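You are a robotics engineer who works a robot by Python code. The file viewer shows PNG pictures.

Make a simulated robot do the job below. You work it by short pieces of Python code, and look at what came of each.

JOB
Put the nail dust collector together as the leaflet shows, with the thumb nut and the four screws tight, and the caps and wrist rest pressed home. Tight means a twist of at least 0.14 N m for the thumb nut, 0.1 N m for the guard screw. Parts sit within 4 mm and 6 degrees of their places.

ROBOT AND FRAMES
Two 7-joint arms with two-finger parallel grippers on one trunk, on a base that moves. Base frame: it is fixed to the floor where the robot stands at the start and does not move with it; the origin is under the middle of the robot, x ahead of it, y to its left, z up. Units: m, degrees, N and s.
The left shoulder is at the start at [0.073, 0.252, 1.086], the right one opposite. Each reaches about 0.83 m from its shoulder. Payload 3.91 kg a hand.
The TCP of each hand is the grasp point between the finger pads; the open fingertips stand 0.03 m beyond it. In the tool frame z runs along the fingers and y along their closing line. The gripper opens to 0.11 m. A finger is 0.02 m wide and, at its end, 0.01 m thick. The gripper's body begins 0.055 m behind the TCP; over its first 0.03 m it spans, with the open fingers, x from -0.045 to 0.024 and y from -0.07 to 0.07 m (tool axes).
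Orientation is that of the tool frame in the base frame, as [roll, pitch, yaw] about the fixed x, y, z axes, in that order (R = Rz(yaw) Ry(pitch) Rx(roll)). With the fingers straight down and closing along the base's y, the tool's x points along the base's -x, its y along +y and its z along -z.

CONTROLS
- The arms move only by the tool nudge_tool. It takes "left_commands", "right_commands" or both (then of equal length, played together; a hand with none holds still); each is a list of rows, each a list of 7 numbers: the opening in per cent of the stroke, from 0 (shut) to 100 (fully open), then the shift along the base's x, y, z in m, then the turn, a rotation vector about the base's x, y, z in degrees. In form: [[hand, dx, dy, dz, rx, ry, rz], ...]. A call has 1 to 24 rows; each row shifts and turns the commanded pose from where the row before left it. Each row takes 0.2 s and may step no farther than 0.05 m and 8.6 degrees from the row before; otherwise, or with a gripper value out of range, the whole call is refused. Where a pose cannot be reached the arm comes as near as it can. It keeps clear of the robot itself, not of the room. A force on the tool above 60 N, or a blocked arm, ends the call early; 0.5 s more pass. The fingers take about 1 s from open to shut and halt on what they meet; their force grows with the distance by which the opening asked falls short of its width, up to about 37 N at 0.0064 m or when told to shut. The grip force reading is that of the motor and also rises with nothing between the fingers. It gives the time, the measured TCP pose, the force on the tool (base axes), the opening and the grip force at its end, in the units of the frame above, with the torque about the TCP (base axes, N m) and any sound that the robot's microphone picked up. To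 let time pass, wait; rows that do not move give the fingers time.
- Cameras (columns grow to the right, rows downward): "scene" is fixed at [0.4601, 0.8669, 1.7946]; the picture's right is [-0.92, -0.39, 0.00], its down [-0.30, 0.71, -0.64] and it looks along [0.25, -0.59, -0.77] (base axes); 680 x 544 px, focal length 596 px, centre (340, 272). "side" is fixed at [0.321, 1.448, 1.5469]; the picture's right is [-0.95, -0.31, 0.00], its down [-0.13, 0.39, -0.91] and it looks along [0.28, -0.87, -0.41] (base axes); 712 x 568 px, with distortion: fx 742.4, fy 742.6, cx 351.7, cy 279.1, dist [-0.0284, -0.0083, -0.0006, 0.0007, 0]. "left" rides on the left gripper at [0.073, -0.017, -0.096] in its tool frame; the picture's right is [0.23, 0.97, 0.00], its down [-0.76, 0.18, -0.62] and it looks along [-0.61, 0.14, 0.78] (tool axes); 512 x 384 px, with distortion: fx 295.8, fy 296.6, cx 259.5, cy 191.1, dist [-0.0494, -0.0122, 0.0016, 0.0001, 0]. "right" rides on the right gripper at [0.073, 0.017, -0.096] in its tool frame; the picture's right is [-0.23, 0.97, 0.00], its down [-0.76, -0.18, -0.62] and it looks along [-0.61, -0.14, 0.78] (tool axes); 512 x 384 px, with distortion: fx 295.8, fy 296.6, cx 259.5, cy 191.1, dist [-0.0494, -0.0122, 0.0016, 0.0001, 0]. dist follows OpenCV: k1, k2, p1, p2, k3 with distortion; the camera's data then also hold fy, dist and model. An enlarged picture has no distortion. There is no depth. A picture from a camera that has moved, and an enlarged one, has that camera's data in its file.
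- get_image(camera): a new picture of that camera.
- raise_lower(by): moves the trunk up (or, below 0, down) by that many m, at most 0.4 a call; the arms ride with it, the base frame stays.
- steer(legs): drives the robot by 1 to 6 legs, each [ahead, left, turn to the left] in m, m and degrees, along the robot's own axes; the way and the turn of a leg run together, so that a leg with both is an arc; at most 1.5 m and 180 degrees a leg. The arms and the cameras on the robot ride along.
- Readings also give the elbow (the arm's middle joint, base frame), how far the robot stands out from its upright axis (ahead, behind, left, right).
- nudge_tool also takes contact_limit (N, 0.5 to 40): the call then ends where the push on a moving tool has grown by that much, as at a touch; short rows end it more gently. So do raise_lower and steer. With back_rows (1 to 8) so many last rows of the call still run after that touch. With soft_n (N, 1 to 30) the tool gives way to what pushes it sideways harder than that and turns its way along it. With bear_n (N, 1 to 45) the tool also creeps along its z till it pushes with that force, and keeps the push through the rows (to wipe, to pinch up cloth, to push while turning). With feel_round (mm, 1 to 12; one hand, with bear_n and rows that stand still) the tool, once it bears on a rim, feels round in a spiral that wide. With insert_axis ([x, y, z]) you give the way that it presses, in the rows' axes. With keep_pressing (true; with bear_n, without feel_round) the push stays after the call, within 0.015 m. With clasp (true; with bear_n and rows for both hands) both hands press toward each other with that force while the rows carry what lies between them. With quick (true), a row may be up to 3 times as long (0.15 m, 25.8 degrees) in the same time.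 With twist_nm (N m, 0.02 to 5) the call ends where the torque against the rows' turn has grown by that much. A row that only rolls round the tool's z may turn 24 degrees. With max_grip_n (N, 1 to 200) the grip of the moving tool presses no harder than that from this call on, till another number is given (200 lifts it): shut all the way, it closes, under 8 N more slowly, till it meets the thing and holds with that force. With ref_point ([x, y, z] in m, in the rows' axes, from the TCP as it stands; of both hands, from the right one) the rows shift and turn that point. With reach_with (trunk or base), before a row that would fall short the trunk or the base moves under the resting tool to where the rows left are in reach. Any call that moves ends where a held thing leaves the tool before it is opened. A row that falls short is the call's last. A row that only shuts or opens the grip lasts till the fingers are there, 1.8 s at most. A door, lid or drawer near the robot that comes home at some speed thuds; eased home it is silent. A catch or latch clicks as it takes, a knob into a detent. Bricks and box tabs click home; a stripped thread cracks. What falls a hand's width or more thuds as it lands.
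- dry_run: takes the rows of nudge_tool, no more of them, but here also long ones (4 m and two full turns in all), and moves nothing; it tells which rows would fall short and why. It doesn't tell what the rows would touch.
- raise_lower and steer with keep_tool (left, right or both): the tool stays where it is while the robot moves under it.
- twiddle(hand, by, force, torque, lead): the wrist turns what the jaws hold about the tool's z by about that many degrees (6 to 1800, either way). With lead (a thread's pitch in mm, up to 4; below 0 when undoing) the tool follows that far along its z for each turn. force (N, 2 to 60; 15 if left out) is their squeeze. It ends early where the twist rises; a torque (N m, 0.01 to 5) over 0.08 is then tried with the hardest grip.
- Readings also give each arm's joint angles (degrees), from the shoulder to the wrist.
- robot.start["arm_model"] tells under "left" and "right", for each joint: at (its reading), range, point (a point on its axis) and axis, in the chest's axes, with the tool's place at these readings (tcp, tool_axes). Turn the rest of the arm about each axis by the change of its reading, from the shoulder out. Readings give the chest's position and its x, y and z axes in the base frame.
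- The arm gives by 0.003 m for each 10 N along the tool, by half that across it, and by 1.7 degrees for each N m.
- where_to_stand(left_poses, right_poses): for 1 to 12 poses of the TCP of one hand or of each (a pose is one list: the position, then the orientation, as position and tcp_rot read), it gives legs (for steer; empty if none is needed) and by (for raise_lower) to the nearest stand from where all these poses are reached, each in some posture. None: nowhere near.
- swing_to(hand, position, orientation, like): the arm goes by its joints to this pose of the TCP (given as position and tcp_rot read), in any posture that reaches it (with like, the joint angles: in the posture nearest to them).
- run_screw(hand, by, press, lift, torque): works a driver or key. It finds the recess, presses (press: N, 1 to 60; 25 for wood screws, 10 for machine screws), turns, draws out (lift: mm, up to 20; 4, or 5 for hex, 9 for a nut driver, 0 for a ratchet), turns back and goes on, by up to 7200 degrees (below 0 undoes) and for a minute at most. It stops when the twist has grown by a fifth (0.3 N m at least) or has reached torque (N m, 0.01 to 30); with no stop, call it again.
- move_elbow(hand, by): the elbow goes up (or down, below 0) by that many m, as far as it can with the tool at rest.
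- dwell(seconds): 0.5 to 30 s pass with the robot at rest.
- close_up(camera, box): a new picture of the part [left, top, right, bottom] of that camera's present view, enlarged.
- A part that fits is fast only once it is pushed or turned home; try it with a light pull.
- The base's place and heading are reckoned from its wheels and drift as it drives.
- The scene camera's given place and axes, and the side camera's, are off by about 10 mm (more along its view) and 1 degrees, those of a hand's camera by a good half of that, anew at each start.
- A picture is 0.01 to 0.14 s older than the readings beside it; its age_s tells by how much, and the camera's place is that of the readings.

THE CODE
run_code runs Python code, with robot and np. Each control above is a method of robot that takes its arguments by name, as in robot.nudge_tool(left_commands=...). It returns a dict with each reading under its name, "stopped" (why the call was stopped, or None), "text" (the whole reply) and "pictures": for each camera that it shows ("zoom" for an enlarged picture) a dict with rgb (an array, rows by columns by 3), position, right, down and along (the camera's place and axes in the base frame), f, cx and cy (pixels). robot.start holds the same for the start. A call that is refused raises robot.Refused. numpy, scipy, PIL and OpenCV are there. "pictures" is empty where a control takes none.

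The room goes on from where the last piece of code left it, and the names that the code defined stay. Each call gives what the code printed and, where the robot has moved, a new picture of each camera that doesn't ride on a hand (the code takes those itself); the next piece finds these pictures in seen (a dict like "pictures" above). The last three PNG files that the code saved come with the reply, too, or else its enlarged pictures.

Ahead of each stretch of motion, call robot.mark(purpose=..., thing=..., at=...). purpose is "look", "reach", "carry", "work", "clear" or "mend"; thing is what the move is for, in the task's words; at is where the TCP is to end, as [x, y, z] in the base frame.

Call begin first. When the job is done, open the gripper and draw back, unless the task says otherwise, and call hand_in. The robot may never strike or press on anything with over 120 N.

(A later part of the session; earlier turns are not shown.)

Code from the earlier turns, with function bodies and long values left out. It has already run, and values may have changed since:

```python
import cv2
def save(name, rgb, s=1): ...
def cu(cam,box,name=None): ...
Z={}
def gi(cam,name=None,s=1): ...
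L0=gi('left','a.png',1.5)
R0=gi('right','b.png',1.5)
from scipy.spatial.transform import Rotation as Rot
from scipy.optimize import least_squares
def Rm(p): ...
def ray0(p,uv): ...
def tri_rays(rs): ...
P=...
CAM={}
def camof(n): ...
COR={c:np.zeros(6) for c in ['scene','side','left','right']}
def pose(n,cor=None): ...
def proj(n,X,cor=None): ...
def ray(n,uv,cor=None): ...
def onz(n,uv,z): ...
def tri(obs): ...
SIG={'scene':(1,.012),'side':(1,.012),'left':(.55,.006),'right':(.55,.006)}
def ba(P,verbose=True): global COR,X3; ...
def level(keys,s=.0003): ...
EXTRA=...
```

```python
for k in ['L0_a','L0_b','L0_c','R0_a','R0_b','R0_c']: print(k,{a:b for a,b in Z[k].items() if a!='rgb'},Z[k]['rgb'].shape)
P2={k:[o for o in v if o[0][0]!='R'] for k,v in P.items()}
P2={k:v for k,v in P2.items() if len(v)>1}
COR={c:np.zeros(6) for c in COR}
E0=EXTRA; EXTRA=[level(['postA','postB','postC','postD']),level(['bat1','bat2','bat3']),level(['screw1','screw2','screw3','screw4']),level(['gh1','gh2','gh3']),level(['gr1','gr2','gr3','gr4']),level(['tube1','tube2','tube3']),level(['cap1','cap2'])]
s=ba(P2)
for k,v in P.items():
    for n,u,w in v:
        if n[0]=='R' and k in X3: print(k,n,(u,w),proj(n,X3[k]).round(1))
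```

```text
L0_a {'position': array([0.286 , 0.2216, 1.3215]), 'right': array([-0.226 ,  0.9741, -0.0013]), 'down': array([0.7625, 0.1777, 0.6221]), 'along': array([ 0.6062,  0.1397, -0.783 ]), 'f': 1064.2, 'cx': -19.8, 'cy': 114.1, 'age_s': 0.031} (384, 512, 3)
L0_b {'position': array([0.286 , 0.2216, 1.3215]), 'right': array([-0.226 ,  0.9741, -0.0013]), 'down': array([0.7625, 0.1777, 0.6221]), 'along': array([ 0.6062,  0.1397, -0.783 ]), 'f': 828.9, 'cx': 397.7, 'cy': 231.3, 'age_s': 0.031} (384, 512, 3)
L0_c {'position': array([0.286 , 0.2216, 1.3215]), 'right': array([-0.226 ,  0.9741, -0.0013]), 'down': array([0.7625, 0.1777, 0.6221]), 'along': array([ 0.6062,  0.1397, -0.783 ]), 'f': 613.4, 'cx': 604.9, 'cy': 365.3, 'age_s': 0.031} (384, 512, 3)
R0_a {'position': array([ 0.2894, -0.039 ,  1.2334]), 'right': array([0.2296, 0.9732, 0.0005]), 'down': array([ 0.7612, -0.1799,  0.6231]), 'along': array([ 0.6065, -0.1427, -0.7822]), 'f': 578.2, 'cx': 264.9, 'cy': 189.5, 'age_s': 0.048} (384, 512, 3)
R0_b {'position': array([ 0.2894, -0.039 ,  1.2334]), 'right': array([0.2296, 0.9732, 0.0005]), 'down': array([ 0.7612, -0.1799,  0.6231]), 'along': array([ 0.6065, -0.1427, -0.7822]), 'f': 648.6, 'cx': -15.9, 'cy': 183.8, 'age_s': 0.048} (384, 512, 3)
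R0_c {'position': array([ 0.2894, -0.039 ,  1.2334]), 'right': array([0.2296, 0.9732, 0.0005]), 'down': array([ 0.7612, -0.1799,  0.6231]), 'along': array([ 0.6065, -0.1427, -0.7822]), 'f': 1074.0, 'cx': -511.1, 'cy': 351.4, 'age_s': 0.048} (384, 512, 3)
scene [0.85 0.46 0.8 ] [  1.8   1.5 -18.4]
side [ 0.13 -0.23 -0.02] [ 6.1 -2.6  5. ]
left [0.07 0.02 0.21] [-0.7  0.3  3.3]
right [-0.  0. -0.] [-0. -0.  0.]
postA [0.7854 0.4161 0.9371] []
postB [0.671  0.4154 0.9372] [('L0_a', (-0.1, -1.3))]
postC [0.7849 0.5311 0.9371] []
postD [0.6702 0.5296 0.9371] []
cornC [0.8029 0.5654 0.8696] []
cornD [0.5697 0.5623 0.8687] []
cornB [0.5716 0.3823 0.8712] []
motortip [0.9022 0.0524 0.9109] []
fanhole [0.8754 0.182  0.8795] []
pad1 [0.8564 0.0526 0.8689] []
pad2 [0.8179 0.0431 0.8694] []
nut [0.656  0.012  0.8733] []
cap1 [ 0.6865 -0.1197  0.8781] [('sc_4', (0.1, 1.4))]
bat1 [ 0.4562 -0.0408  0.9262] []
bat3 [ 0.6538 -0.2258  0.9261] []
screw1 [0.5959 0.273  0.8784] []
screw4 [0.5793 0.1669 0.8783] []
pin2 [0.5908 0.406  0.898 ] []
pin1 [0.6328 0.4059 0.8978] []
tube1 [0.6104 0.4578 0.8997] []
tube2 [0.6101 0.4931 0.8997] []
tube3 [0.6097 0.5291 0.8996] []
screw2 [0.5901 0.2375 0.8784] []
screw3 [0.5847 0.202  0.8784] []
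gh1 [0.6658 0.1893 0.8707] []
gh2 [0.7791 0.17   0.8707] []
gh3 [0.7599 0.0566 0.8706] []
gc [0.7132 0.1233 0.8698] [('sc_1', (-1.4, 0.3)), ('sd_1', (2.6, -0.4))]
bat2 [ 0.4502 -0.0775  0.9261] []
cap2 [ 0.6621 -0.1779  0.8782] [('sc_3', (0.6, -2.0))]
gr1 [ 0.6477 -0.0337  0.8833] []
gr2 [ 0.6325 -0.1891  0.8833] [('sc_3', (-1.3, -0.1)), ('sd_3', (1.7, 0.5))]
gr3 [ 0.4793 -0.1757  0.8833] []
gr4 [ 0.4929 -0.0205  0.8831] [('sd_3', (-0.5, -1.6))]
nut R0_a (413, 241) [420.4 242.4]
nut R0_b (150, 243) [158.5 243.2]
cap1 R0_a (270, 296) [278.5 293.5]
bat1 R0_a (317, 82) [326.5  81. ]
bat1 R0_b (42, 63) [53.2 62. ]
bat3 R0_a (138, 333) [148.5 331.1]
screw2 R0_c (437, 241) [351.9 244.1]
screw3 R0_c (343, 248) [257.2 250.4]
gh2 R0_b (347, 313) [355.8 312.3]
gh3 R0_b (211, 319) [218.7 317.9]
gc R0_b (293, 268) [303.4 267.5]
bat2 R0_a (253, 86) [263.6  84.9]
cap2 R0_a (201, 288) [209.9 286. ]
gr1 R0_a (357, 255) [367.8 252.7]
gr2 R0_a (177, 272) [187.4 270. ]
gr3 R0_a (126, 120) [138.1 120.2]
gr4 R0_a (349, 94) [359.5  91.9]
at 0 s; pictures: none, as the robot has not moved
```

```python
P['screw1']+=[('R0_c',437,241)]
P['screw2']=[o for o in P['screw2'] if o[0]!='R0_c']+[('R0_c',343,248)]
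P['screw3']=[o for o in P['screw3'] if o[0]!='R0_c']
EXTRA=E0
s=ba(P)
Z['sc0']=robot.start['pictures']['scene'];Z['sd0']=robot.start['pictures']['side'];Z['L0']=L0;Z['R0']=R0
for uv in [(551,213),(470,375),(378,540),(340,137)]: print('table',onz('sc0',uv,.858))
for uv in [(547,268),(352,566),(0,441)]: print('table',onz('sd0',uv,.858))
cu('scene',[480,330,680,544],'a.png'); cu('side',[430,330,712,568],'b.png');
```

```text
scene [0.97 0.51 0.85] [  1.9   0.7 -19.5]
side [ 0.16 -0.16 -0.01] [ 5.2 -4.6  4.8]
left [ 0.15 -0.12  0.25] [-1.7  1.6  0.6]
right [-0.34  0.32 -0.01] [ 1.3 -2.3  2.6]
postA [0.7856 0.4136 0.9387] []
postB [0.671  0.4131 0.9388] [('L0_a', (-0.1, -1.4))]
postC [0.7851 0.5288 0.9388] []
postD [0.6703 0.5274 0.9387] []
cornC [0.8033 0.5629 0.871 ] []
cornD [0.5698 0.5602 0.8703] []
cornB [0.5715 0.38   0.8728] []
motortip [0.9025 0.0485 0.9123] []
fanhole [0.8757 0.1785 0.8809] []
pad1 [0.8566 0.0487 0.8702] []
pad2 [0.818  0.0392 0.8707] []
nut [0.6555 0.0087 0.8747] [('R0_a', (-0.3, 2.3))]
cap1 [ 0.6861 -0.1234  0.88  ] [('sc_4', (0.0, 1.4))]
bat1 [ 0.4554 -0.0438  0.928 ] []
bat3 [ 0.6533 -0.2299  0.9278] []
screw1 [0.5956 0.2707 0.8803] []
screw4 [0.5789 0.1643 0.8802] []
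pin2 [0.5908 0.4038 0.8996] []
pin1 [0.6328 0.4036 0.8994] []
tube1 [0.6104 0.4556 0.9013] []
tube2 [0.6101 0.4909 0.9013] []
tube3 [0.6098 0.527  0.9012] []
screw2 [0.5899 0.2354 0.8804] []
screw3 [0.5844 0.1995 0.8803] []
gh1 [0.6657 0.1863 0.8723] []
gh2 [0.7792 0.1667 0.8721] []
gh3 [0.7598 0.0533 0.8721] []
gh4 [0.6464 0.0726 0.8721] []
gc [0.7133 0.1195 0.8709] [('sc_1', (-1.3, -0.1)), ('sd_1', (2.6, -0.1)), ('L0_b', (-1.3, -0.6))]
bat2 [ 0.4494 -0.0807  0.9279] []
cap2 [ 0.6616 -0.1817  0.88  ] [('sc_3', (0.5, -2.0))]
gr1 [ 0.6475 -0.0381  0.8844] [('R0_a', (1.4, -1.0))]
gr2 [ 0.6321 -0.1937  0.8846] [('sc_3', (-1.5, -0.2)), ('sd_3', (1.6, 0.6))]
gr3 [ 0.4785 -0.1798  0.8846] []
gr4 [ 0.4925 -0.0243  0.8844] [('sd_3', (-0.9, -1.4))]
table [ 0.3807 -0.2294  0.858 ]
table [0.4491 0.2606 0.858 ]
table [0.5085 0.5952 0.858 ]
table [ 0.9396 -0.3148  0.858 ]
table [ 0.3813 -0.2293  0.858 ]
table [0.531  0.7917 0.858 ]
table [1.1249 0.723  0.858 ]
at 0 s; pictures: a.png, b.png
```

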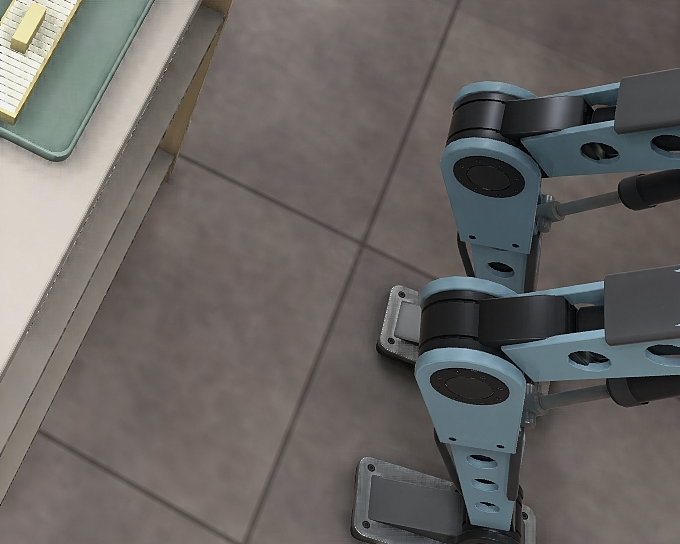

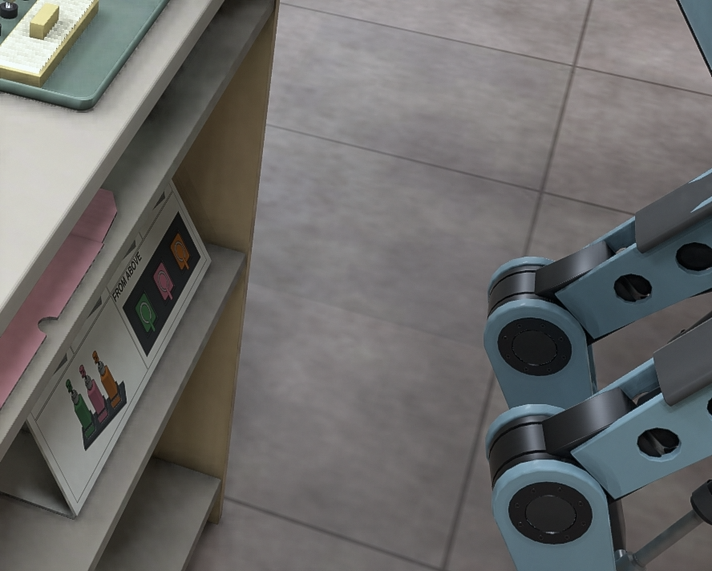

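```python
Z['sc_k']=cu('scene',[480,330,680,544]); Z['sd_k']=cu('side',[430,330,712,568])
print('knee L',tri([('sc_k',469,385),('sd_k',549,511)]))
print('knee R',tri([('sc_k',488,176),('sd_k',534,346)]))
k=tri([('sc_k',469,385),('sd_k',549,511)])[0]
o,d=ray('sd_k',(492,520)); print('front',o+d*(k[1]-o[1])/d[1])
print('toe',onz('sc_k',(351,520),0.01),onz('sc_k',(377,345),0.01))
print('desk foot',onz('sd_k',(220,522),0.0),onz('sc_k',(170,182),0.0))
def Pz(x,y,z,yaw=180): return [x,y,z,180,0,yaw]
RP=[Pz(.9025,.0485,.9),Pz(.876,.18,.89),Pz(.79,-.13,.92),Pz(.728,.471,.9),Pz(.728,.471,1.0),Pz(.653,-.23,.92),Pz(.45,-.08,.92),Pz(.61,.527,.93),Pz(.785,.529,.97)]
print(robot.where_to_stand(right_poses=RP)['text'])
print(robot.where_to_stand(left_poses=RP)['text'])
print(robot.where_to_stand(right_poses=RP,left_poses=[Pz(.785,.529,1.12),Pz(.671,.413,1.12)])['text'])
```

```text
knee L (array([0.1032, 0.1564, 0.4377]), [0.00039365928784476173, 0.00039365928784479556])
knee R (array([ 0.1091, -0.0725,  0.4363]), [0.0008078918333624194, 0.0008078918333624807])
front [0.1459 0.1564 0.4147]
toe [0.1008 0.142  0.01  ] [ 0.1045 -0.0776  0.01  ]
desk foot [ 0.3903 -0.2093 -0.    ] [ 0.3909 -0.2072  0.    ]
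legs: [[0.15, 0.225, 0.0], [0.0, 0.0, 60.0]]
by: -0.1
legs: [[0.15, 0.225, 0.0], [0.0, 0.0, -90.0]]
by: 0.1
legs: None
by: None
at 0 s; pictures: scene, side, 030_zoom.png, 031_zoom.png
```

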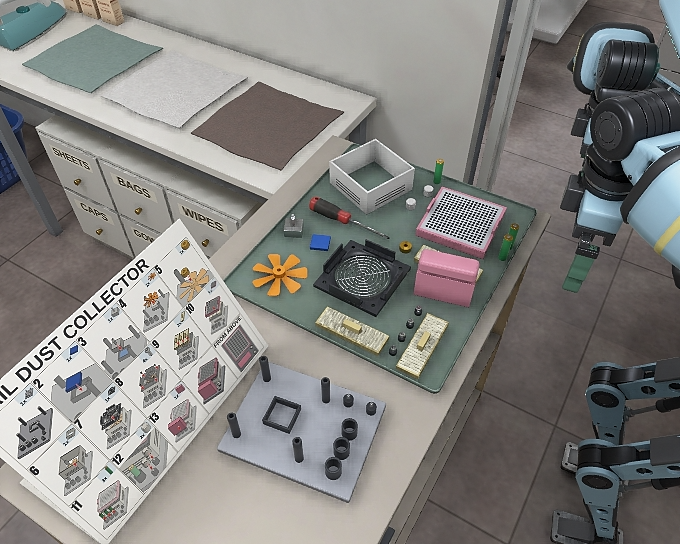

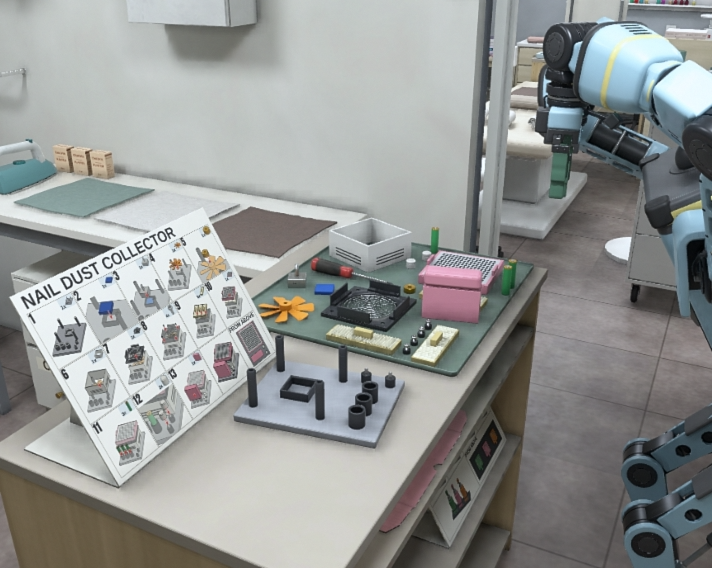

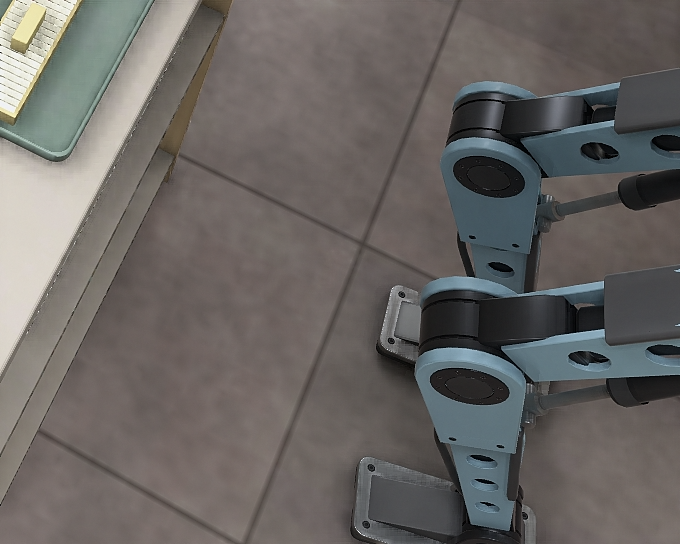

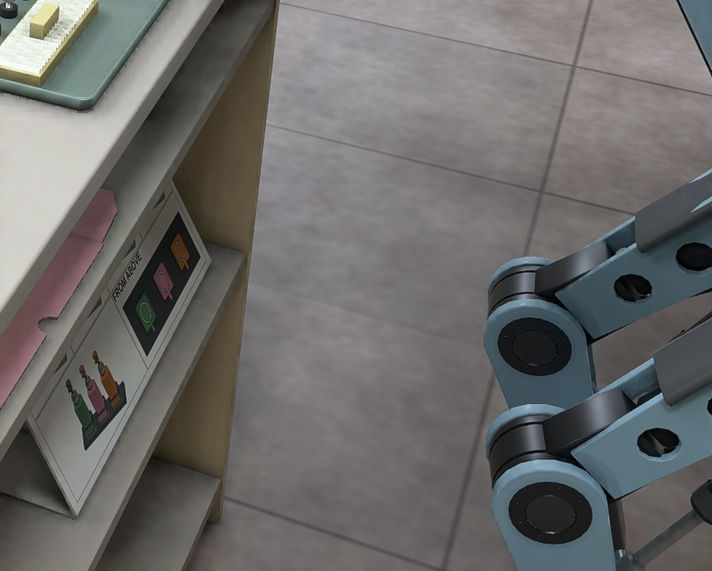

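```python
from PIL import ImageDraw
_n=[0]
FULL={'scene':'sc0','side':'sd0'}
def look(cam,X,name,mag=6,file=None):
    if cam in FULL: ref=FULL[cam]
    else:
        Z['_t']=gi(cam); CAM['_t']=cam; ref='_t'
    H,W=Z[ref]['rgb'].shape[:2]
    u,v=proj(ref,X); w,h=W/mag,H/mag
    u=np.clip(u,w/2,W-w/2); v=np.clip(v,h/2,H-h/2)
    Z[name]=cu(cam,[round(u-w/2),round(v-h/2),round(u+w/2),round(v+h/2)],file); CAM[name]=cam
    return Z[name]
look('scene',[.87,.05,.885],'a1',file='a.png');look('side',[.87,.05,.885],'a2',file='b.png')
look('scene',[.728,.471,.885],'a3',file='c.png');look('side',[.728,.471,.885],'a4');
```

```text
at 0 s; pictures: a.png, b.png, c.png
```

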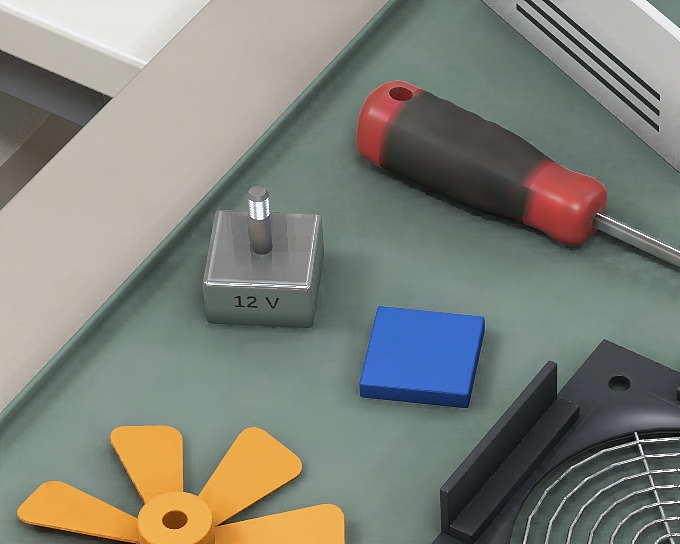

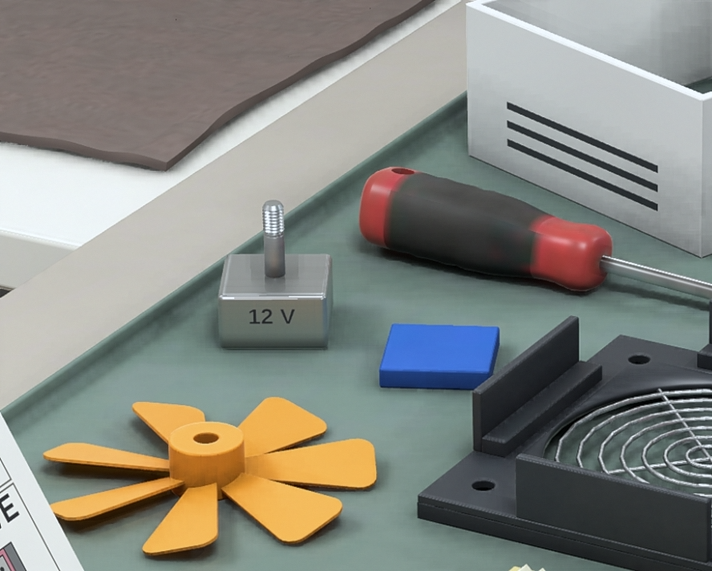

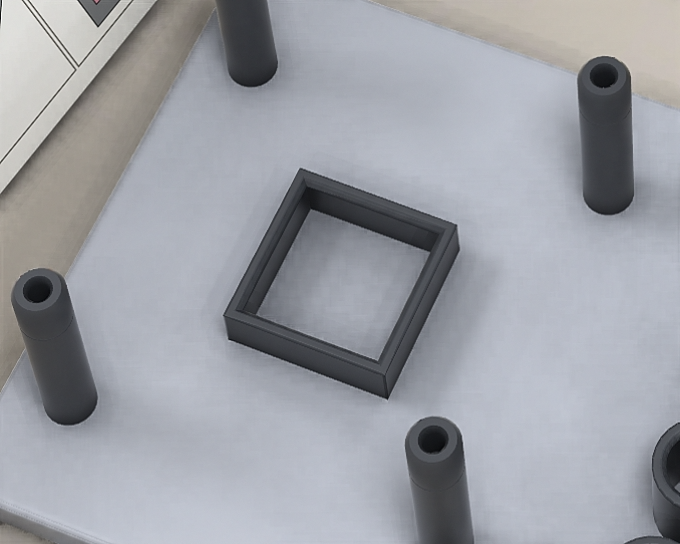

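```python
save('a.png',Z['a4']['rgb'])
look('scene',[.713,.12,.875],'g1',mag=5.2,file='b.png');look('side',[.713,.12,.875],'g2',mag=5.5,file='c.png');
```

```text
at 0 s; pictures: a.png, b.png, c.png
```

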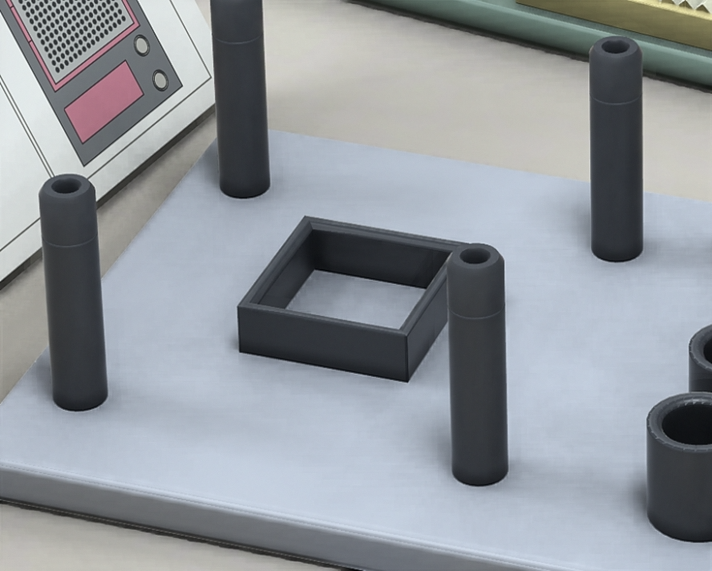

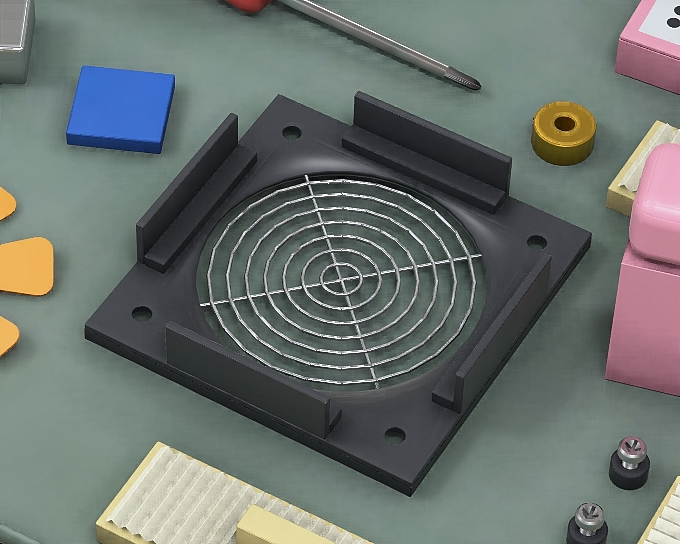

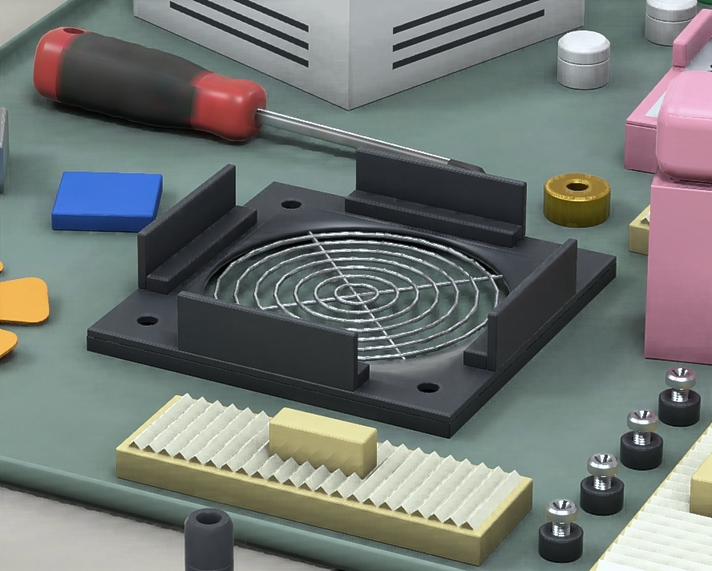

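```python
def T(label,*o):
    obs=[o[i:i+3] for i in range(0,len(o),3)]
    X,e=tri(obs); print(label,X,np.round(max(e)*1e3,1)); return X
M={}
def reg(label,*o): M[label]=T(label,*o); P[label]=[o[i:i+3] for i in range(0,len(o),3)]
reg('pad_a','a1',378,307,'a2',393,324);reg('pad_b','a1',485,316,'a2',499,326);reg('pad_d','a1',360,384,'a2',379,371)
T('pad_dbot','a1',360,397,'a2',380,387); print(onz('a1',(469,395),M['pad_a'][2]))
T('mot_a','a1',216,211,'a2',227,254);T('mot_b','a1',322,214,'a2',332,254);T('mot_c','a1',314,288,'a2',327,297);T('mot_d','a1',204,285,'a2',219,297)
T('mot_cb','a1',313,327,'a2',327,348);T('mot_tip','a1',258,191,'a2',273,204);T('mot_shaftbase','a1',262,247,'a2',275,272)
T('fan','a1',175,519,'a2',205,438)
reg('pk_a','a3',301,168,'a4',305,216);reg('pk_d','a3',224,316,'a4',238,305);reg('pk_c','a3',386,375,'a4',407,333)
T('pk_cbot','a3',388,399,'a4',408,381);T('pk_in_a_bot','a3',312,209,'a4',317,269);print(onz('a3',(457,224),M['pk_a'][2]))
P['postB']+=[('a3',603,75),('a4',616,46)];P['postC']+=[('a3',38,289),('a4',66,186)];P['postD']+=[('a3',433,439),('a4',476,255)]
reg('g_a','g1',279,94,'g2',273,181);reg('g_b','g1',591,234,'g2',616,257);reg('g_c','g1',411,484,'g2',450,417);reg('g_d','g1',84,326,'g2',87,332)
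T('g_cbot','g1',411,496,'g2',450,437)
T('wall_far1','g1',357,91,'g2',359,151);T('wall_far2','g1',512,157,'g2',527,181)
T('wall_near1','g1',166,325,'g2',178,295);T('wall_near2','g1',326,403,'g2',353,335)
T('wall_l1','g1',234,113,'g2',229,164);T('wall_l2','g1',136,224,'g2',138,233)
T('wall_r1','g1',551,256,'g2',577,240);T('wall_r2','g1',463,376,'g2',497,310)
T('ledge_far1','g1',343,139,'g2',345,198);T('ledge_far2','g1',495,205,'g2',513,232)
P['gh1']+=[('g1',395,435),('g2',428,387)];P['gh2']+=[('g1',142,313),('g2',147,321)];P['gh3']+=[('g1',291,132),('g2',290,204)];P['gh4']+=[('g1',537,242)]
T('drv_collar','a1',598,221,'a2',604,265); T('drv_hole','a1',401,93,'a2',404,171); print('tip',onz('g1',(481,88),.868))
reg('h_a','sc_4',46,152,'a2',467,3); reg('h_b','sc_4',232,307,'a2',703,99)
T('h_bbot','sc_4',227,409,'a2',702,255); reg('h_c','sc_4',459,186,'sd_3',84,86); print(onz('sc_4',(269,42),M['h_b'][2]))
```

```text
pad_a [0.8562 0.0492 0.8705] 0.3
pad_b [0.8181 0.0389 0.8705] 0.0
pad_d [0.8475 0.086  0.8689] 0.0
pad_dbot [0.8471 0.0869 0.863 ] 0.2
[0.8082 0.0776 0.8705]
mot_a [0.9261 0.0388 0.8848] 0.2
mot_b [0.8894 0.0247 0.8839] 0.1
mot_c [0.877  0.0604 0.8832] 0.3
mot_d [0.914  0.0749 0.8843] 0.0
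mot_cb [0.8778 0.0608 0.8627] 0.1
mot_tip [0.9026 0.0484 0.9121] 0.1
mot_shaftbase [0.9019 0.0503 0.8856] 0.1
fan [0.8762 0.1779 0.8802] 0.1
pk_a [0.7525 0.4469 0.888 ] 0.2
pk_d [0.7515 0.4971 0.8891] 0.1
pk_c [0.7021 0.4964 0.8896] 0.3
pk_cbot [0.7025 0.4962 0.8741] 0.1
pk_in_a_bot [0.7479 0.4509 0.8738] 0.1
[0.7032 0.4463 0.888 ]
g_a [0.7729 0.0345 0.8718] 0.2
g_b [0.6273 0.0605 0.8719] 0.1
g_c [0.6521 0.2059 0.8722] 0.0
g_d [0.7981 0.1799 0.8705] 0.1
g_cbot [0.652  0.2053 0.8639] 0.1
wall_far1 [0.7365 0.0389 0.8918] 0.2
wall_far2 [0.6649 0.0534 0.8954] 0.1
wall_near1 [0.7606 0.185  0.8937] 0.0
wall_near2 [0.6899 0.1987 0.8951] 0.2
wall_l1 [0.7785 0.0718 0.8944] 0.5
wall_l2 [0.7911 0.1427 0.895 ] 0.1
wall_r1 [0.6341 0.0971 0.8946] 0.0
wall_r2 [0.6455 0.1694 0.898 ] 0.1
ledge_far1 [0.7369 0.0545 0.8783] 0.3
ledge_far2 [0.6665 0.0667 0.8795] 0.1
drv_collar [ 0.7969 -0.0205  0.8731] 0.0
drv_hole [ 0.8838 -0.0374  0.8938] 0.3
tip [ 0.6961 -0.004   0.868 ]
h_a [ 0.891  -0.1309  0.9289] 0.2
h_b [ 0.7703 -0.0603  0.9289] 0.1
h_bbot [ 0.7708 -0.0618  0.8636] 0.1
h_c [ 0.6998 -0.1788  0.9301] 0.2
[ 0.8214 -0.2517  0.9289]
at 0 s; pictures: none, as the robot has not moved
```

```python
AM=robot.start['arm_model']
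def fk(side,q):
    m=AM[side]; R=np.eye(3); t=np.zeros(3); pts=[];axs=[]
    for i in range(7):
        a=np.array(m['axis'][i]);a=a/np.linalg.norm(a); p=np.array(m['point'][i])
        pts.append(R@p+t); axs.append(R@a)
        Ri=Rot.from_rotvec(a*np.radians(q[i]-m['at'][i])).as_matrix()
        t=t+R@(p-Ri@p); R=R@Ri
    return R@np.array(m['tcp'])+t, R@np.array(m['tool_axes']).T, np.array(pts), np.array(axs)
CH0=np.array(robot.start['chest position']); CA0=np.array(robot.start['chest axes']).T
p,R,pts,_=fk('right',robot.start['right_joint angles']); print(CH0+CA0@p,CA0@R,CH0+CA0@pts[3])
def Rz(a): return Rot.from_euler('z',a,degrees=True).as_matrix()
RD=np.diag([-1.,1,-1])
def Rdown(psi): return Rz(psi)@RD
def chest_at(x,y,h): return np.array([x,y,0])+Rz(h)@(CH0-[-0.0026,-0.0019,0]), Rz(h)@CA0
def ik(side,pos,R,ch,q0,w=0.0005):
    c,A=ch; pt=A.T@(np.array(pos)-c); Rt=A.T@R; rg=np.array(AM[side]['range'],float)
    q0=np.clip(q0,rg[:,0]+1,rg[:,1]-1)
    def f(q):
        p,Rr,_,_=fk(side,q); return np.r_[(p-pt)*10,Rot.from_matrix(Rr@Rt.T).as_rotvec()*2,w*np.radians(q-q0)]
    s=least_squares(f,q0,bounds=(rg[:,0],rg[:,1]),x_scale=30,max_nfev=100)
    p,Rr,pts,_=fk(side,s.x)
    return s.x,np.linalg.norm(p-pt),c+A@pts[3]
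tg={'motor':([.902,.049,.90],21),'pad':([.8325,.0625,.897],15),'fan':([.876,.178,.90],0),'hous':([.735,-.12,.93],-30),'asm':([.728,.471,.92],0),'asmhi':([.728,.471,1.05],0),'C':([.785,.529,.98],45),'bat2':([.449,-.081,.93],0),'bat3':([.653,-.23,.93],0),'drv':([.84,-.03,.9],-10),'tube3':([.61,.527,.95],0),'wr':([.53,.09,.95],0)}
for st in [(.26,.38,0),(.26,.40,8),(.25,.40,15)]:
    ch=chest_at(*st); print(st,'shoulders',ch[0]+ch[1]@[.02,-.252,0],ch[0]+ch[1]@[.02,.252,0],'knee gap',[round(.41-np.dot((np.array([st[0],st[1],0])+Rz(st[2])@[.168,s_,0])[:2],[.989,-.146]),3) for s_ in (-.16,.16)])
    for k,(p,psi) in tg.items():
        q,e,el=ik('right',p,Rdown(psi),ch,np.array(robot.start['right_joint angles'])); print('  ',k,q.round(0),round(e,4),el.round(2))
look('side',np.array(robot.start['right_position'])+[0,0,.03],'f1',mag=5,file='a.png');look('scene',np.array(robot.start['right_position'])+[0,0,.03],'f2',mag=5,file='b.png');look('side',np.array(robot.start['left_position'])+[0,0,.05],'f3',mag=4,file='c.png');
```

```text
[ 0.3608 -0.0552  1.1382] [[-1.      0.0019 -0.0007]
 [ 0.0018  1.      0.0007]
 [ 0.0007  0.0007 -1.    ]] [ 0.3827 -0.328   1.185 ]
(0.26, 0.38, 0) shoulders [0.3354 0.13   1.0857] [0.3354 0.634  1.0857] knee gap [np.float64(0.019), np.float64(0.066)]
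   motor [ 122.   40.  -91.   68.  -90.   89. -172.] 0.0041 [ 0.61 -0.06  1.09]
   pad [ 115.   49.  -81.   88.  -94.   94. -157.] 0.0 [ 0.57 -0.1   1.07]
   fan [ 117.   31.  -83.   76.  -95.   94. -136.] 0.0 [ 0.64 -0.01  1.07]
   hous [ 115.   77.  -78.   96.  -90.   97. -131.] 0.0 [ 0.44 -0.19  1.08]
   asm [120.  -2. -85.  83. -91.  95. -96.] 0.0 [0.67 0.17 1.09]
   asmhi [132.  -4. -77.  76. -82. 105. -98.] 0.0 [0.66 0.18 1.16]
   C [ 128.  -18.  -84.   49.  -87.   98. -158.] 0.0 [0.64 0.26 1.13]
   bat2 [  75.  139.  -62.  144.  -71.   61. -172.] 0.0074 [ 0.18 -0.11  1.26]
   bat3 [  94.   94.  -59.   97.  -90.   94. -172.] 0.0096 [ 0.34 -0.2   1.1 ]
   drv [ 115.   55.  -80.   80.  -94.   94. -146.] 0.0 [ 0.55 -0.13  1.07]
   tube3 [124. -11. -83.  93. -87.  96. -76.] 0.0 [0.66 0.22 1.11]
   wr [  96.   74.  -48.  144.  -72.  107. -109.] 0.0277 [ 0.45 -0.18  1.06]
(0.26, 0.4, 8) shoulders [0.3694 0.1629 1.0857] [0.2993 0.662  1.0857] knee gap [np.float64(0.005), np.float64(0.095)]
   motor [ 122.   56.  -91.   76.  -90.   90. -172.] 0.0025 [ 0.61 -0.07  1.09]
   pad [ 107.   65.  -71.   96.  -95.   97. -157.] 0.0 [ 0.57 -0.1   1.05]
   fan [ 115.   47.  -81.   87.  -94.   95. -133.] 0.0 [ 0.64 -0.03  1.07]
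   hous [ 118.   92.  -81.   99.  -89.   96. -136.] 0.0 [ 0.43 -0.17  1.09]
   asm [118.  13. -83.  96. -92.  97. -89.] 0.0 [0.7  0.17 1.07]
   asmhi [130.  10. -74.  89. -81. 107. -90.] 0.0 [0.7  0.18 1.14]
   C [ 126.   -0.  -82.   70.  -88.   99. -147.] 0.0 [0.69 0.24 1.12]
   bat2 [ 144.  144.  -87.  144.  -87.  115. -172.] 0.001 [ 0.17 -0.09  0.99]
   bat3 [ 106.  108.  -74.   99.  -90.   91. -172.] 0.0174 [ 0.35 -0.17  1.11]
   drv [ 113.   71.  -79.   86.  -93.   93. -147.] 0.0 [ 0.55 -0.12  1.07]
   tube3 [122.   1. -82. 104. -87.  98. -68.] 0.0 [0.7  0.23 1.1 ]
   wr [  38.  147.  -23.  144.  -43.   49. -158.] 0.0403 [ 0.39 -0.03  1.36]
(0.25, 0.4, 15) shoulders [0.3875 0.178  1.0857] [0.2571 0.6649 1.0857] knee gap [np.float64(0.003), np.float64(0.131)]
   motor [ 122.   67.  -91.   81.  -90.   90. -172.] 0.0019 [ 0.61 -0.07  1.09]
   pad [ 112.   77.  -80.   99.  -92.   92. -157.] 0.0 [ 0.57 -0.1   1.08]
   fan [ 114.   58.  -79.   92.  -94.   95. -132.] 0.0 [ 0.65 -0.03  1.07]
   hous [ 121.  103.  -84.  100.  -89.   96. -138.] 0.0 [ 0.43 -0.15  1.09]
   asm [117.  22. -81. 102. -92.  98. -86.] 0.0 [0.72 0.17 1.07]
   asmhi [128.  19. -73.  96. -81. 109. -86.] 0.0 [0.72 0.18 1.14]
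   C [ 124.   10.  -80.   78.  -89.  101. -142.] 0.0 [0.72 0.23 1.11]
   bat2 [ 137.  147.  -83.  140.  -86.  115. -172.] 0.0214 [ 0.2  -0.09  1.02]
   bat3 [ 107.  117.  -78.  100.  -90.   89. -172.] 0.021 [ 0.35 -0.15  1.12]
   drv [ 113.   82.  -81.   89.  -91.   92. -148.] 0.0 [ 0.54 -0.12  1.08]
   tube3 [120.   9. -80. 110. -87.  99. -64.] 0.0 [0.72 0.24 1.09]
   wr [  49.  147.  -40.  144.  -45.   53. -163.] 0.0454 [ 0.38 -0.03  1.35]
at 0 s; pictures: a.png, b.png, c.png
```

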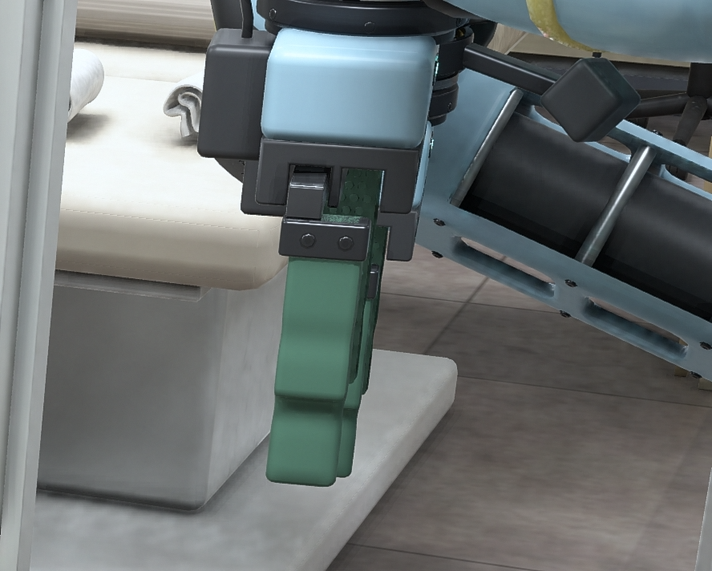

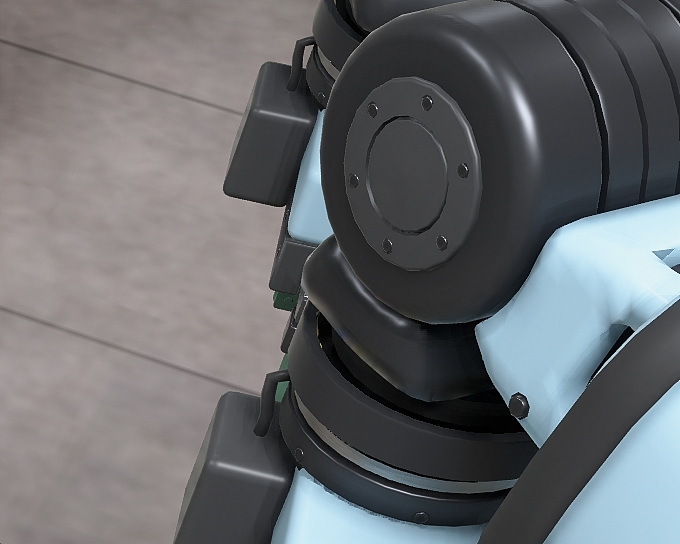

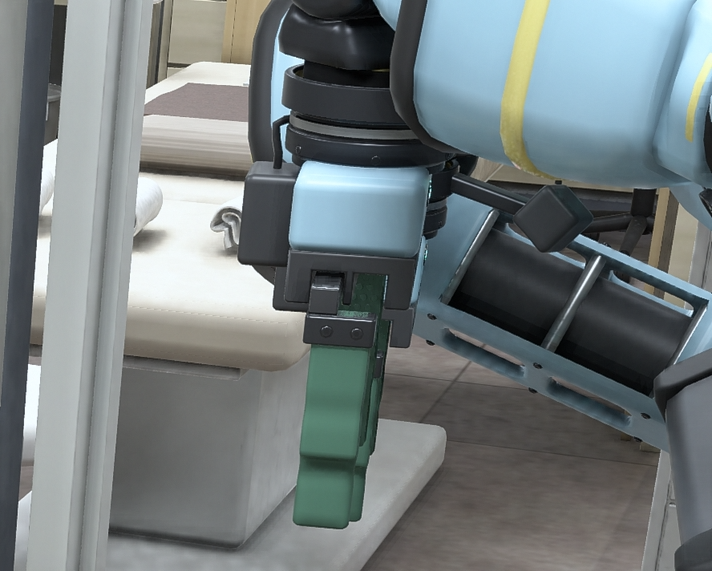

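```python
spots={'scr':[.587,.217,.872],'fil1':[.54,.23,.872],'fil2':[.70,.265,.872],'wr':[.53,.09,.9],'gr':[.563,-.11,.88],'bat12':[.452,-.06,.9],'caps':[.67,-.17,.885],'hou':[.795,-.155,.9],'drv':[.80,-.02,.875],'tubes':[.61,.46,.89],'fan':[.876,.178,.875]}
for k,X in spots.items():
    m=4.5 if k in('gr','hou','drv') else 6
    look('scene',X,'A_'+k,mag=m); look('side',X,'B_'+k,mag=m)
save('a.png',Z['A_wr']['rgb']);save('b.png',Z['B_scr']['rgb']);save('c.png',Z['B_tubes']['rgb'])
for nm,h in(('l','left'),('r','right')):
    for j,box in enumerate([[110,70,200,190],[340,110,440,210]]):
        Z[f'F{nm}{j}']=cu(h,box); CAM[f'F{nm}{j}']=h
```

```text
at 0 s; pictures: a.png, b.png, c.png
```

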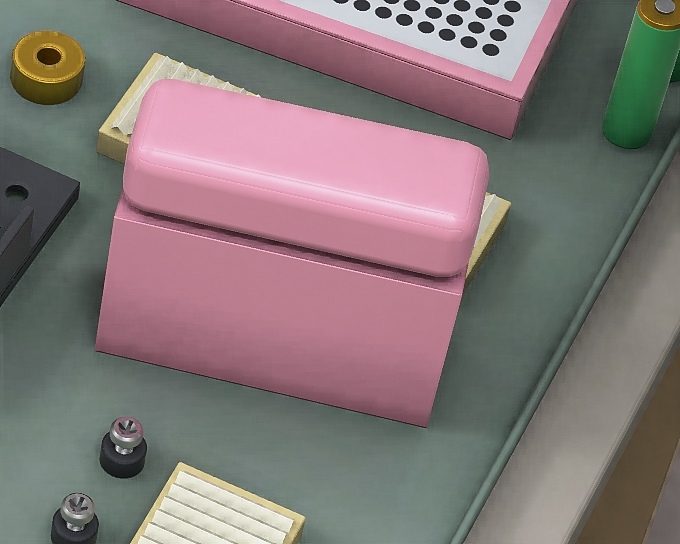

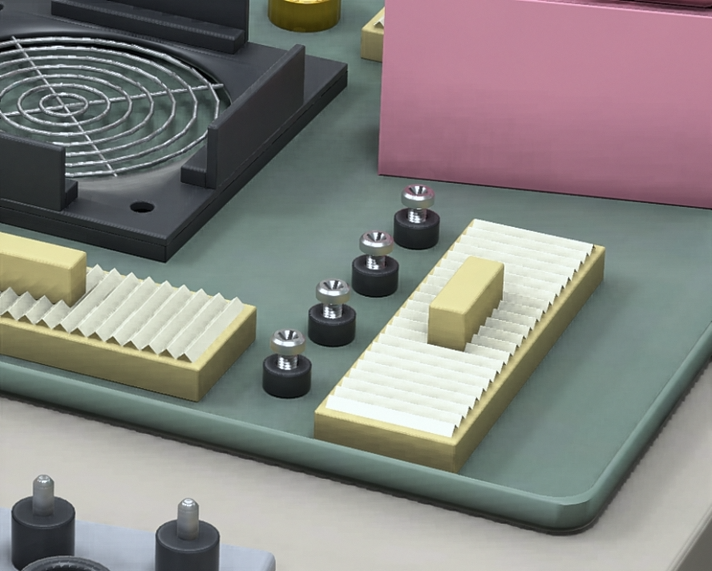

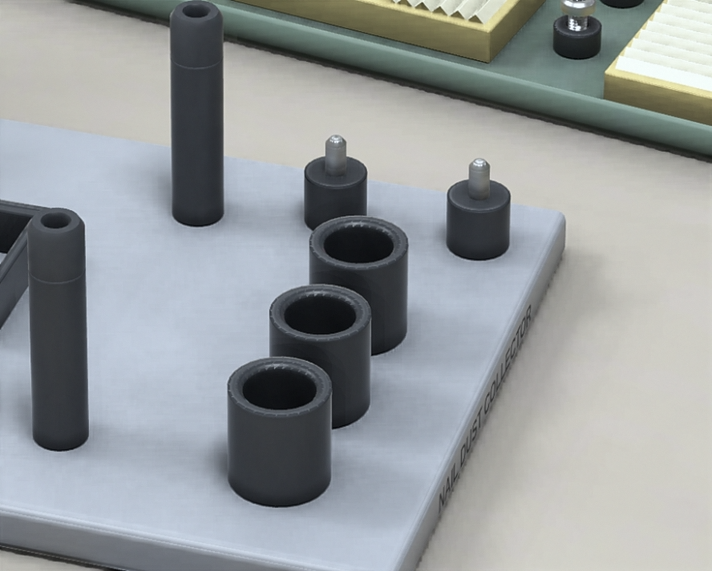

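```python
save('a.png',Z['Fr0']['rgb']);save('b.png',Z['Fr1']['rgb'])
Z['Fr0']=cu('right',[100,145,186,209],'a.png'); Z['Fr1']=cu('right',[355,95,441,159],'b.png')
def tcp(r,side):
    return np.array(r[side+'_position'],float), Rot.from_euler('xyz',r[side+'_tcp_rot'],degrees=True).as_matrix()
p0,R0_=tcp(robot.start,'right')
for n,s in(('Fr0',-1),('Fr1',1)):
    for x in(-.01,.01):
        for y in(.055,.065): print(n,x,y*s,proj(n,p0+R0_@[x,y*s,.03]).round(1))
pl,Rl=tcp(robot.start,'left')
for x in(-.01,.01):
    for y in(.065,-.055): print('f1',x,y,proj('f1',pl+Rl@[x,y,.03]).round(1),proj('f1',p0+R0_@[x,y,.03]).round(1))
print(R0_.T@(np.array(R0['position'])-p0),Rl.T@(np.array(L0['position'])-pl))
```

```text
Fr0 -0.01 -0.055 [361.  248.6]
Fr0 -0.01 -0.065 [259.9 267.9]
Fr0 0.01 -0.055 [258.6  65.1]
Fr0 0.01 -0.065 [149.9  87.8]
Fr1 -0.01 0.055 [109.5 303.5]
Fr1 -0.01 0.065 [233.  279.9]
Fr1 0.01 0.055 [113.7  81.1]
Fr1 0.01 0.065 [249.1  52.9]
f1 -0.01 0.065 [267.2 481.9] [300.6 475.4]
f1 -0.01 -0.055 [295.7 378.5] [322.4 392.6]
f1 0.01 0.065 [333.2 488.1] [353.3 480.4]
f1 0.01 -0.055 [356.2 383.7] [371.5 397. ]
[ 0.0715  0.0158 -0.0962] [ 0.0741 -0.0181 -0.0962]
at 0 s; pictures: a.png, b.png
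```

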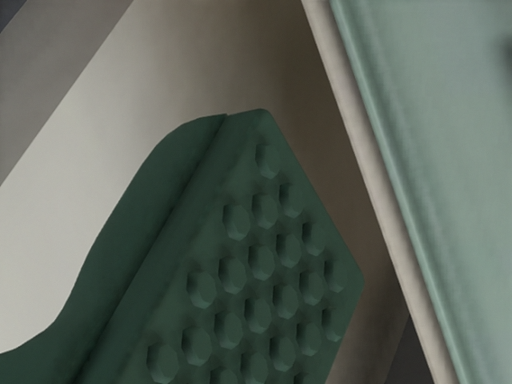

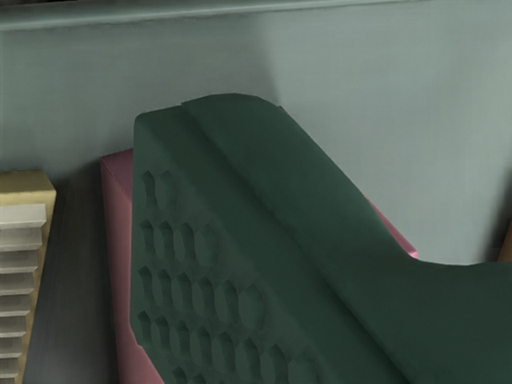

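```python
LOG=[]
S={}
def upd(r):
    for k,v in r.items():
        if k not in('pictures','text'): S[k]=v
    LOG.append({k:v for k,v in r.items() if k!='pictures'}); return r
upd(robot.start)
robot.mark(purpose='reach',thing='blue pad',at=[0.60,0.335,1.137])
r=upd(robot.steer(legs=[[0.243,0.39,0]])); print(r['text'])
```

```text
time_s: 7.4
left_position: [0.5419, 0.5312, 1.2261]
left_tcp_rot: [180.0, 0.0, -179.9]
left_wrist_force: [0.3, -0.6, -0.1]
left_torque: [0.01, 0.0, 0.02]
left_width: 0.1099
left_grasp_force: 0.0
left_joint angles: [18.1, 138.9, 51.6, 105.2, -35.3, 99.3, -131.2]
left_elbow: [0.3328, 0.7457, 1.3447]
right_position: [0.5421, 0.2383, 1.138]
right_tcp_rot: [179.9, 0.1, 179.9]
right_wrist_force: [-0.2, -0.2, 1.1]
right_torque: [-0.02, 0.04, 0.0]
right_width: 0.1101
right_grasp_force: 0.0
right_joint angles: [136.0, 17.7, -61.5, 108.1, -63.5, 115.2, -79.8]
right_elbow: [0.5642, -0.0341, 1.185]
trunk travel left (down, up): [-0.35, 0.164]
robot x, y, heading: [0.1809, 0.2955, -0.0]
stands out: [0.451, 0.306, 0.533, 0.396]
chest position: [0.2366, 0.2929, 1.0955]
chest axes: [[0.8595, 0.0007, -0.5112], [-0.0009, 1.0, 0.0], [0.5112, 0.0004, 0.8595]]
stops so far: 1
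stopped in leg 1: the robot was blocked (the scanner: something stands in the base's way); the commanded pose is now the measured one
at 7 s; pictures: scene, side
```

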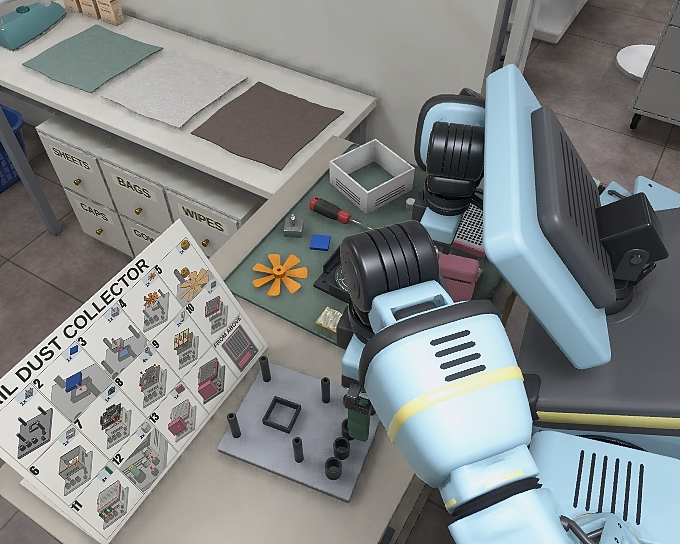

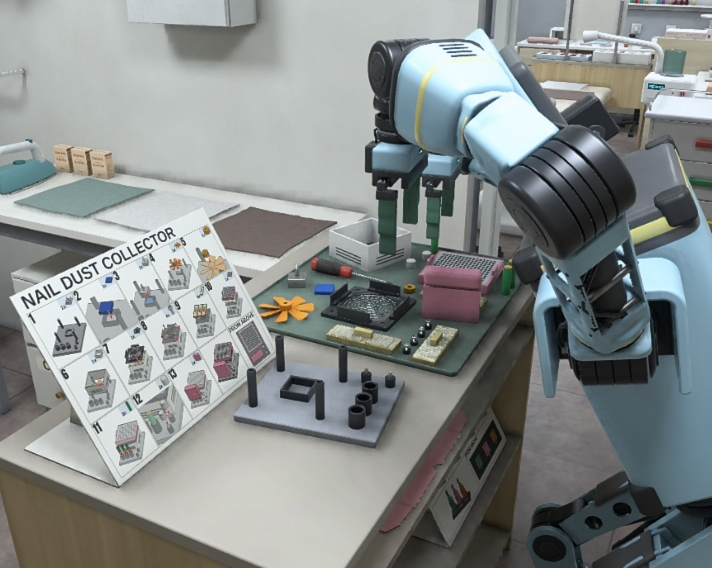

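```python
def rowto(side,pos,R,g=100,frm=None):
    p,Rc=frm or tcp(S,side)
    return [g,*(np.array(pos)-p).round(5).tolist(),*Rot.from_matrix(R@Rc.T).as_rotvec(degrees=True).round(3).tolist()]
for k in ['pad','motor','fan','asm']:
    p,psi=tg[k]
    r=robot.dry_run(right_commands=[rowto('right',p,Rdown(psi-70))]); print(k,r['text'])
for x in (.88,.9,.92,.95,.98,1.0,1.05):
    r=robot.where_to_stand(right_poses=[Pz(x,.04,.9)]); print(x,r['text'].replace('\n',' '))
print(r.keys())
```

```text
pad every row is in reach
motor right hand would fall short: row 1 (row 1: the arm is stretched; short by 0.007 m and 1.0 degrees; the last pose is in reach with the trunk moved by -0.05 m; with reach_with the robot looks for a place from which the rows are in reach)
fan every row is in reach
asm right hand would fall short: row 1 (row 1: the arm would meet the robot's body; short by 0.072 m and 14.0 degrees; no clear posture reaches the last pose from here; it does with the base 0.071 m ahead and 0.071 to the left; it does with the tool turned by [14.0, -6.0, 0.0] degrees about the base axes; with reach_with the robot looks for a place from which the rows are in reach)
0.88 legs: [[-0.075, -0.15, 0.0], [0.0, 0.0, 60.0]] by: 0.0
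0.9 legs: [[-0.075, -0.15, 0.0], [0.0, 0.0, 60.0]] by: 0.0
0.92 legs: [[-0.075, -0.15, 0.0], [0.0, 0.0, 60.0]] by: 0.0
0.95 legs: [[1.2, 0.0, 0.0]] by: 0.0
0.98 legs: [[1.2, 0.0, 0.0]] by: 0.0
1.0 legs: [[1.2, 0.0, 0.0]] by: 0.0
1.05 legs: [[1.2, 0.0, 0.0]] by: 0.0
dict_keys(['stopped', 'text', 'legs', 'by', 'pictures'])
at 7 s; pictures: scene, side
```

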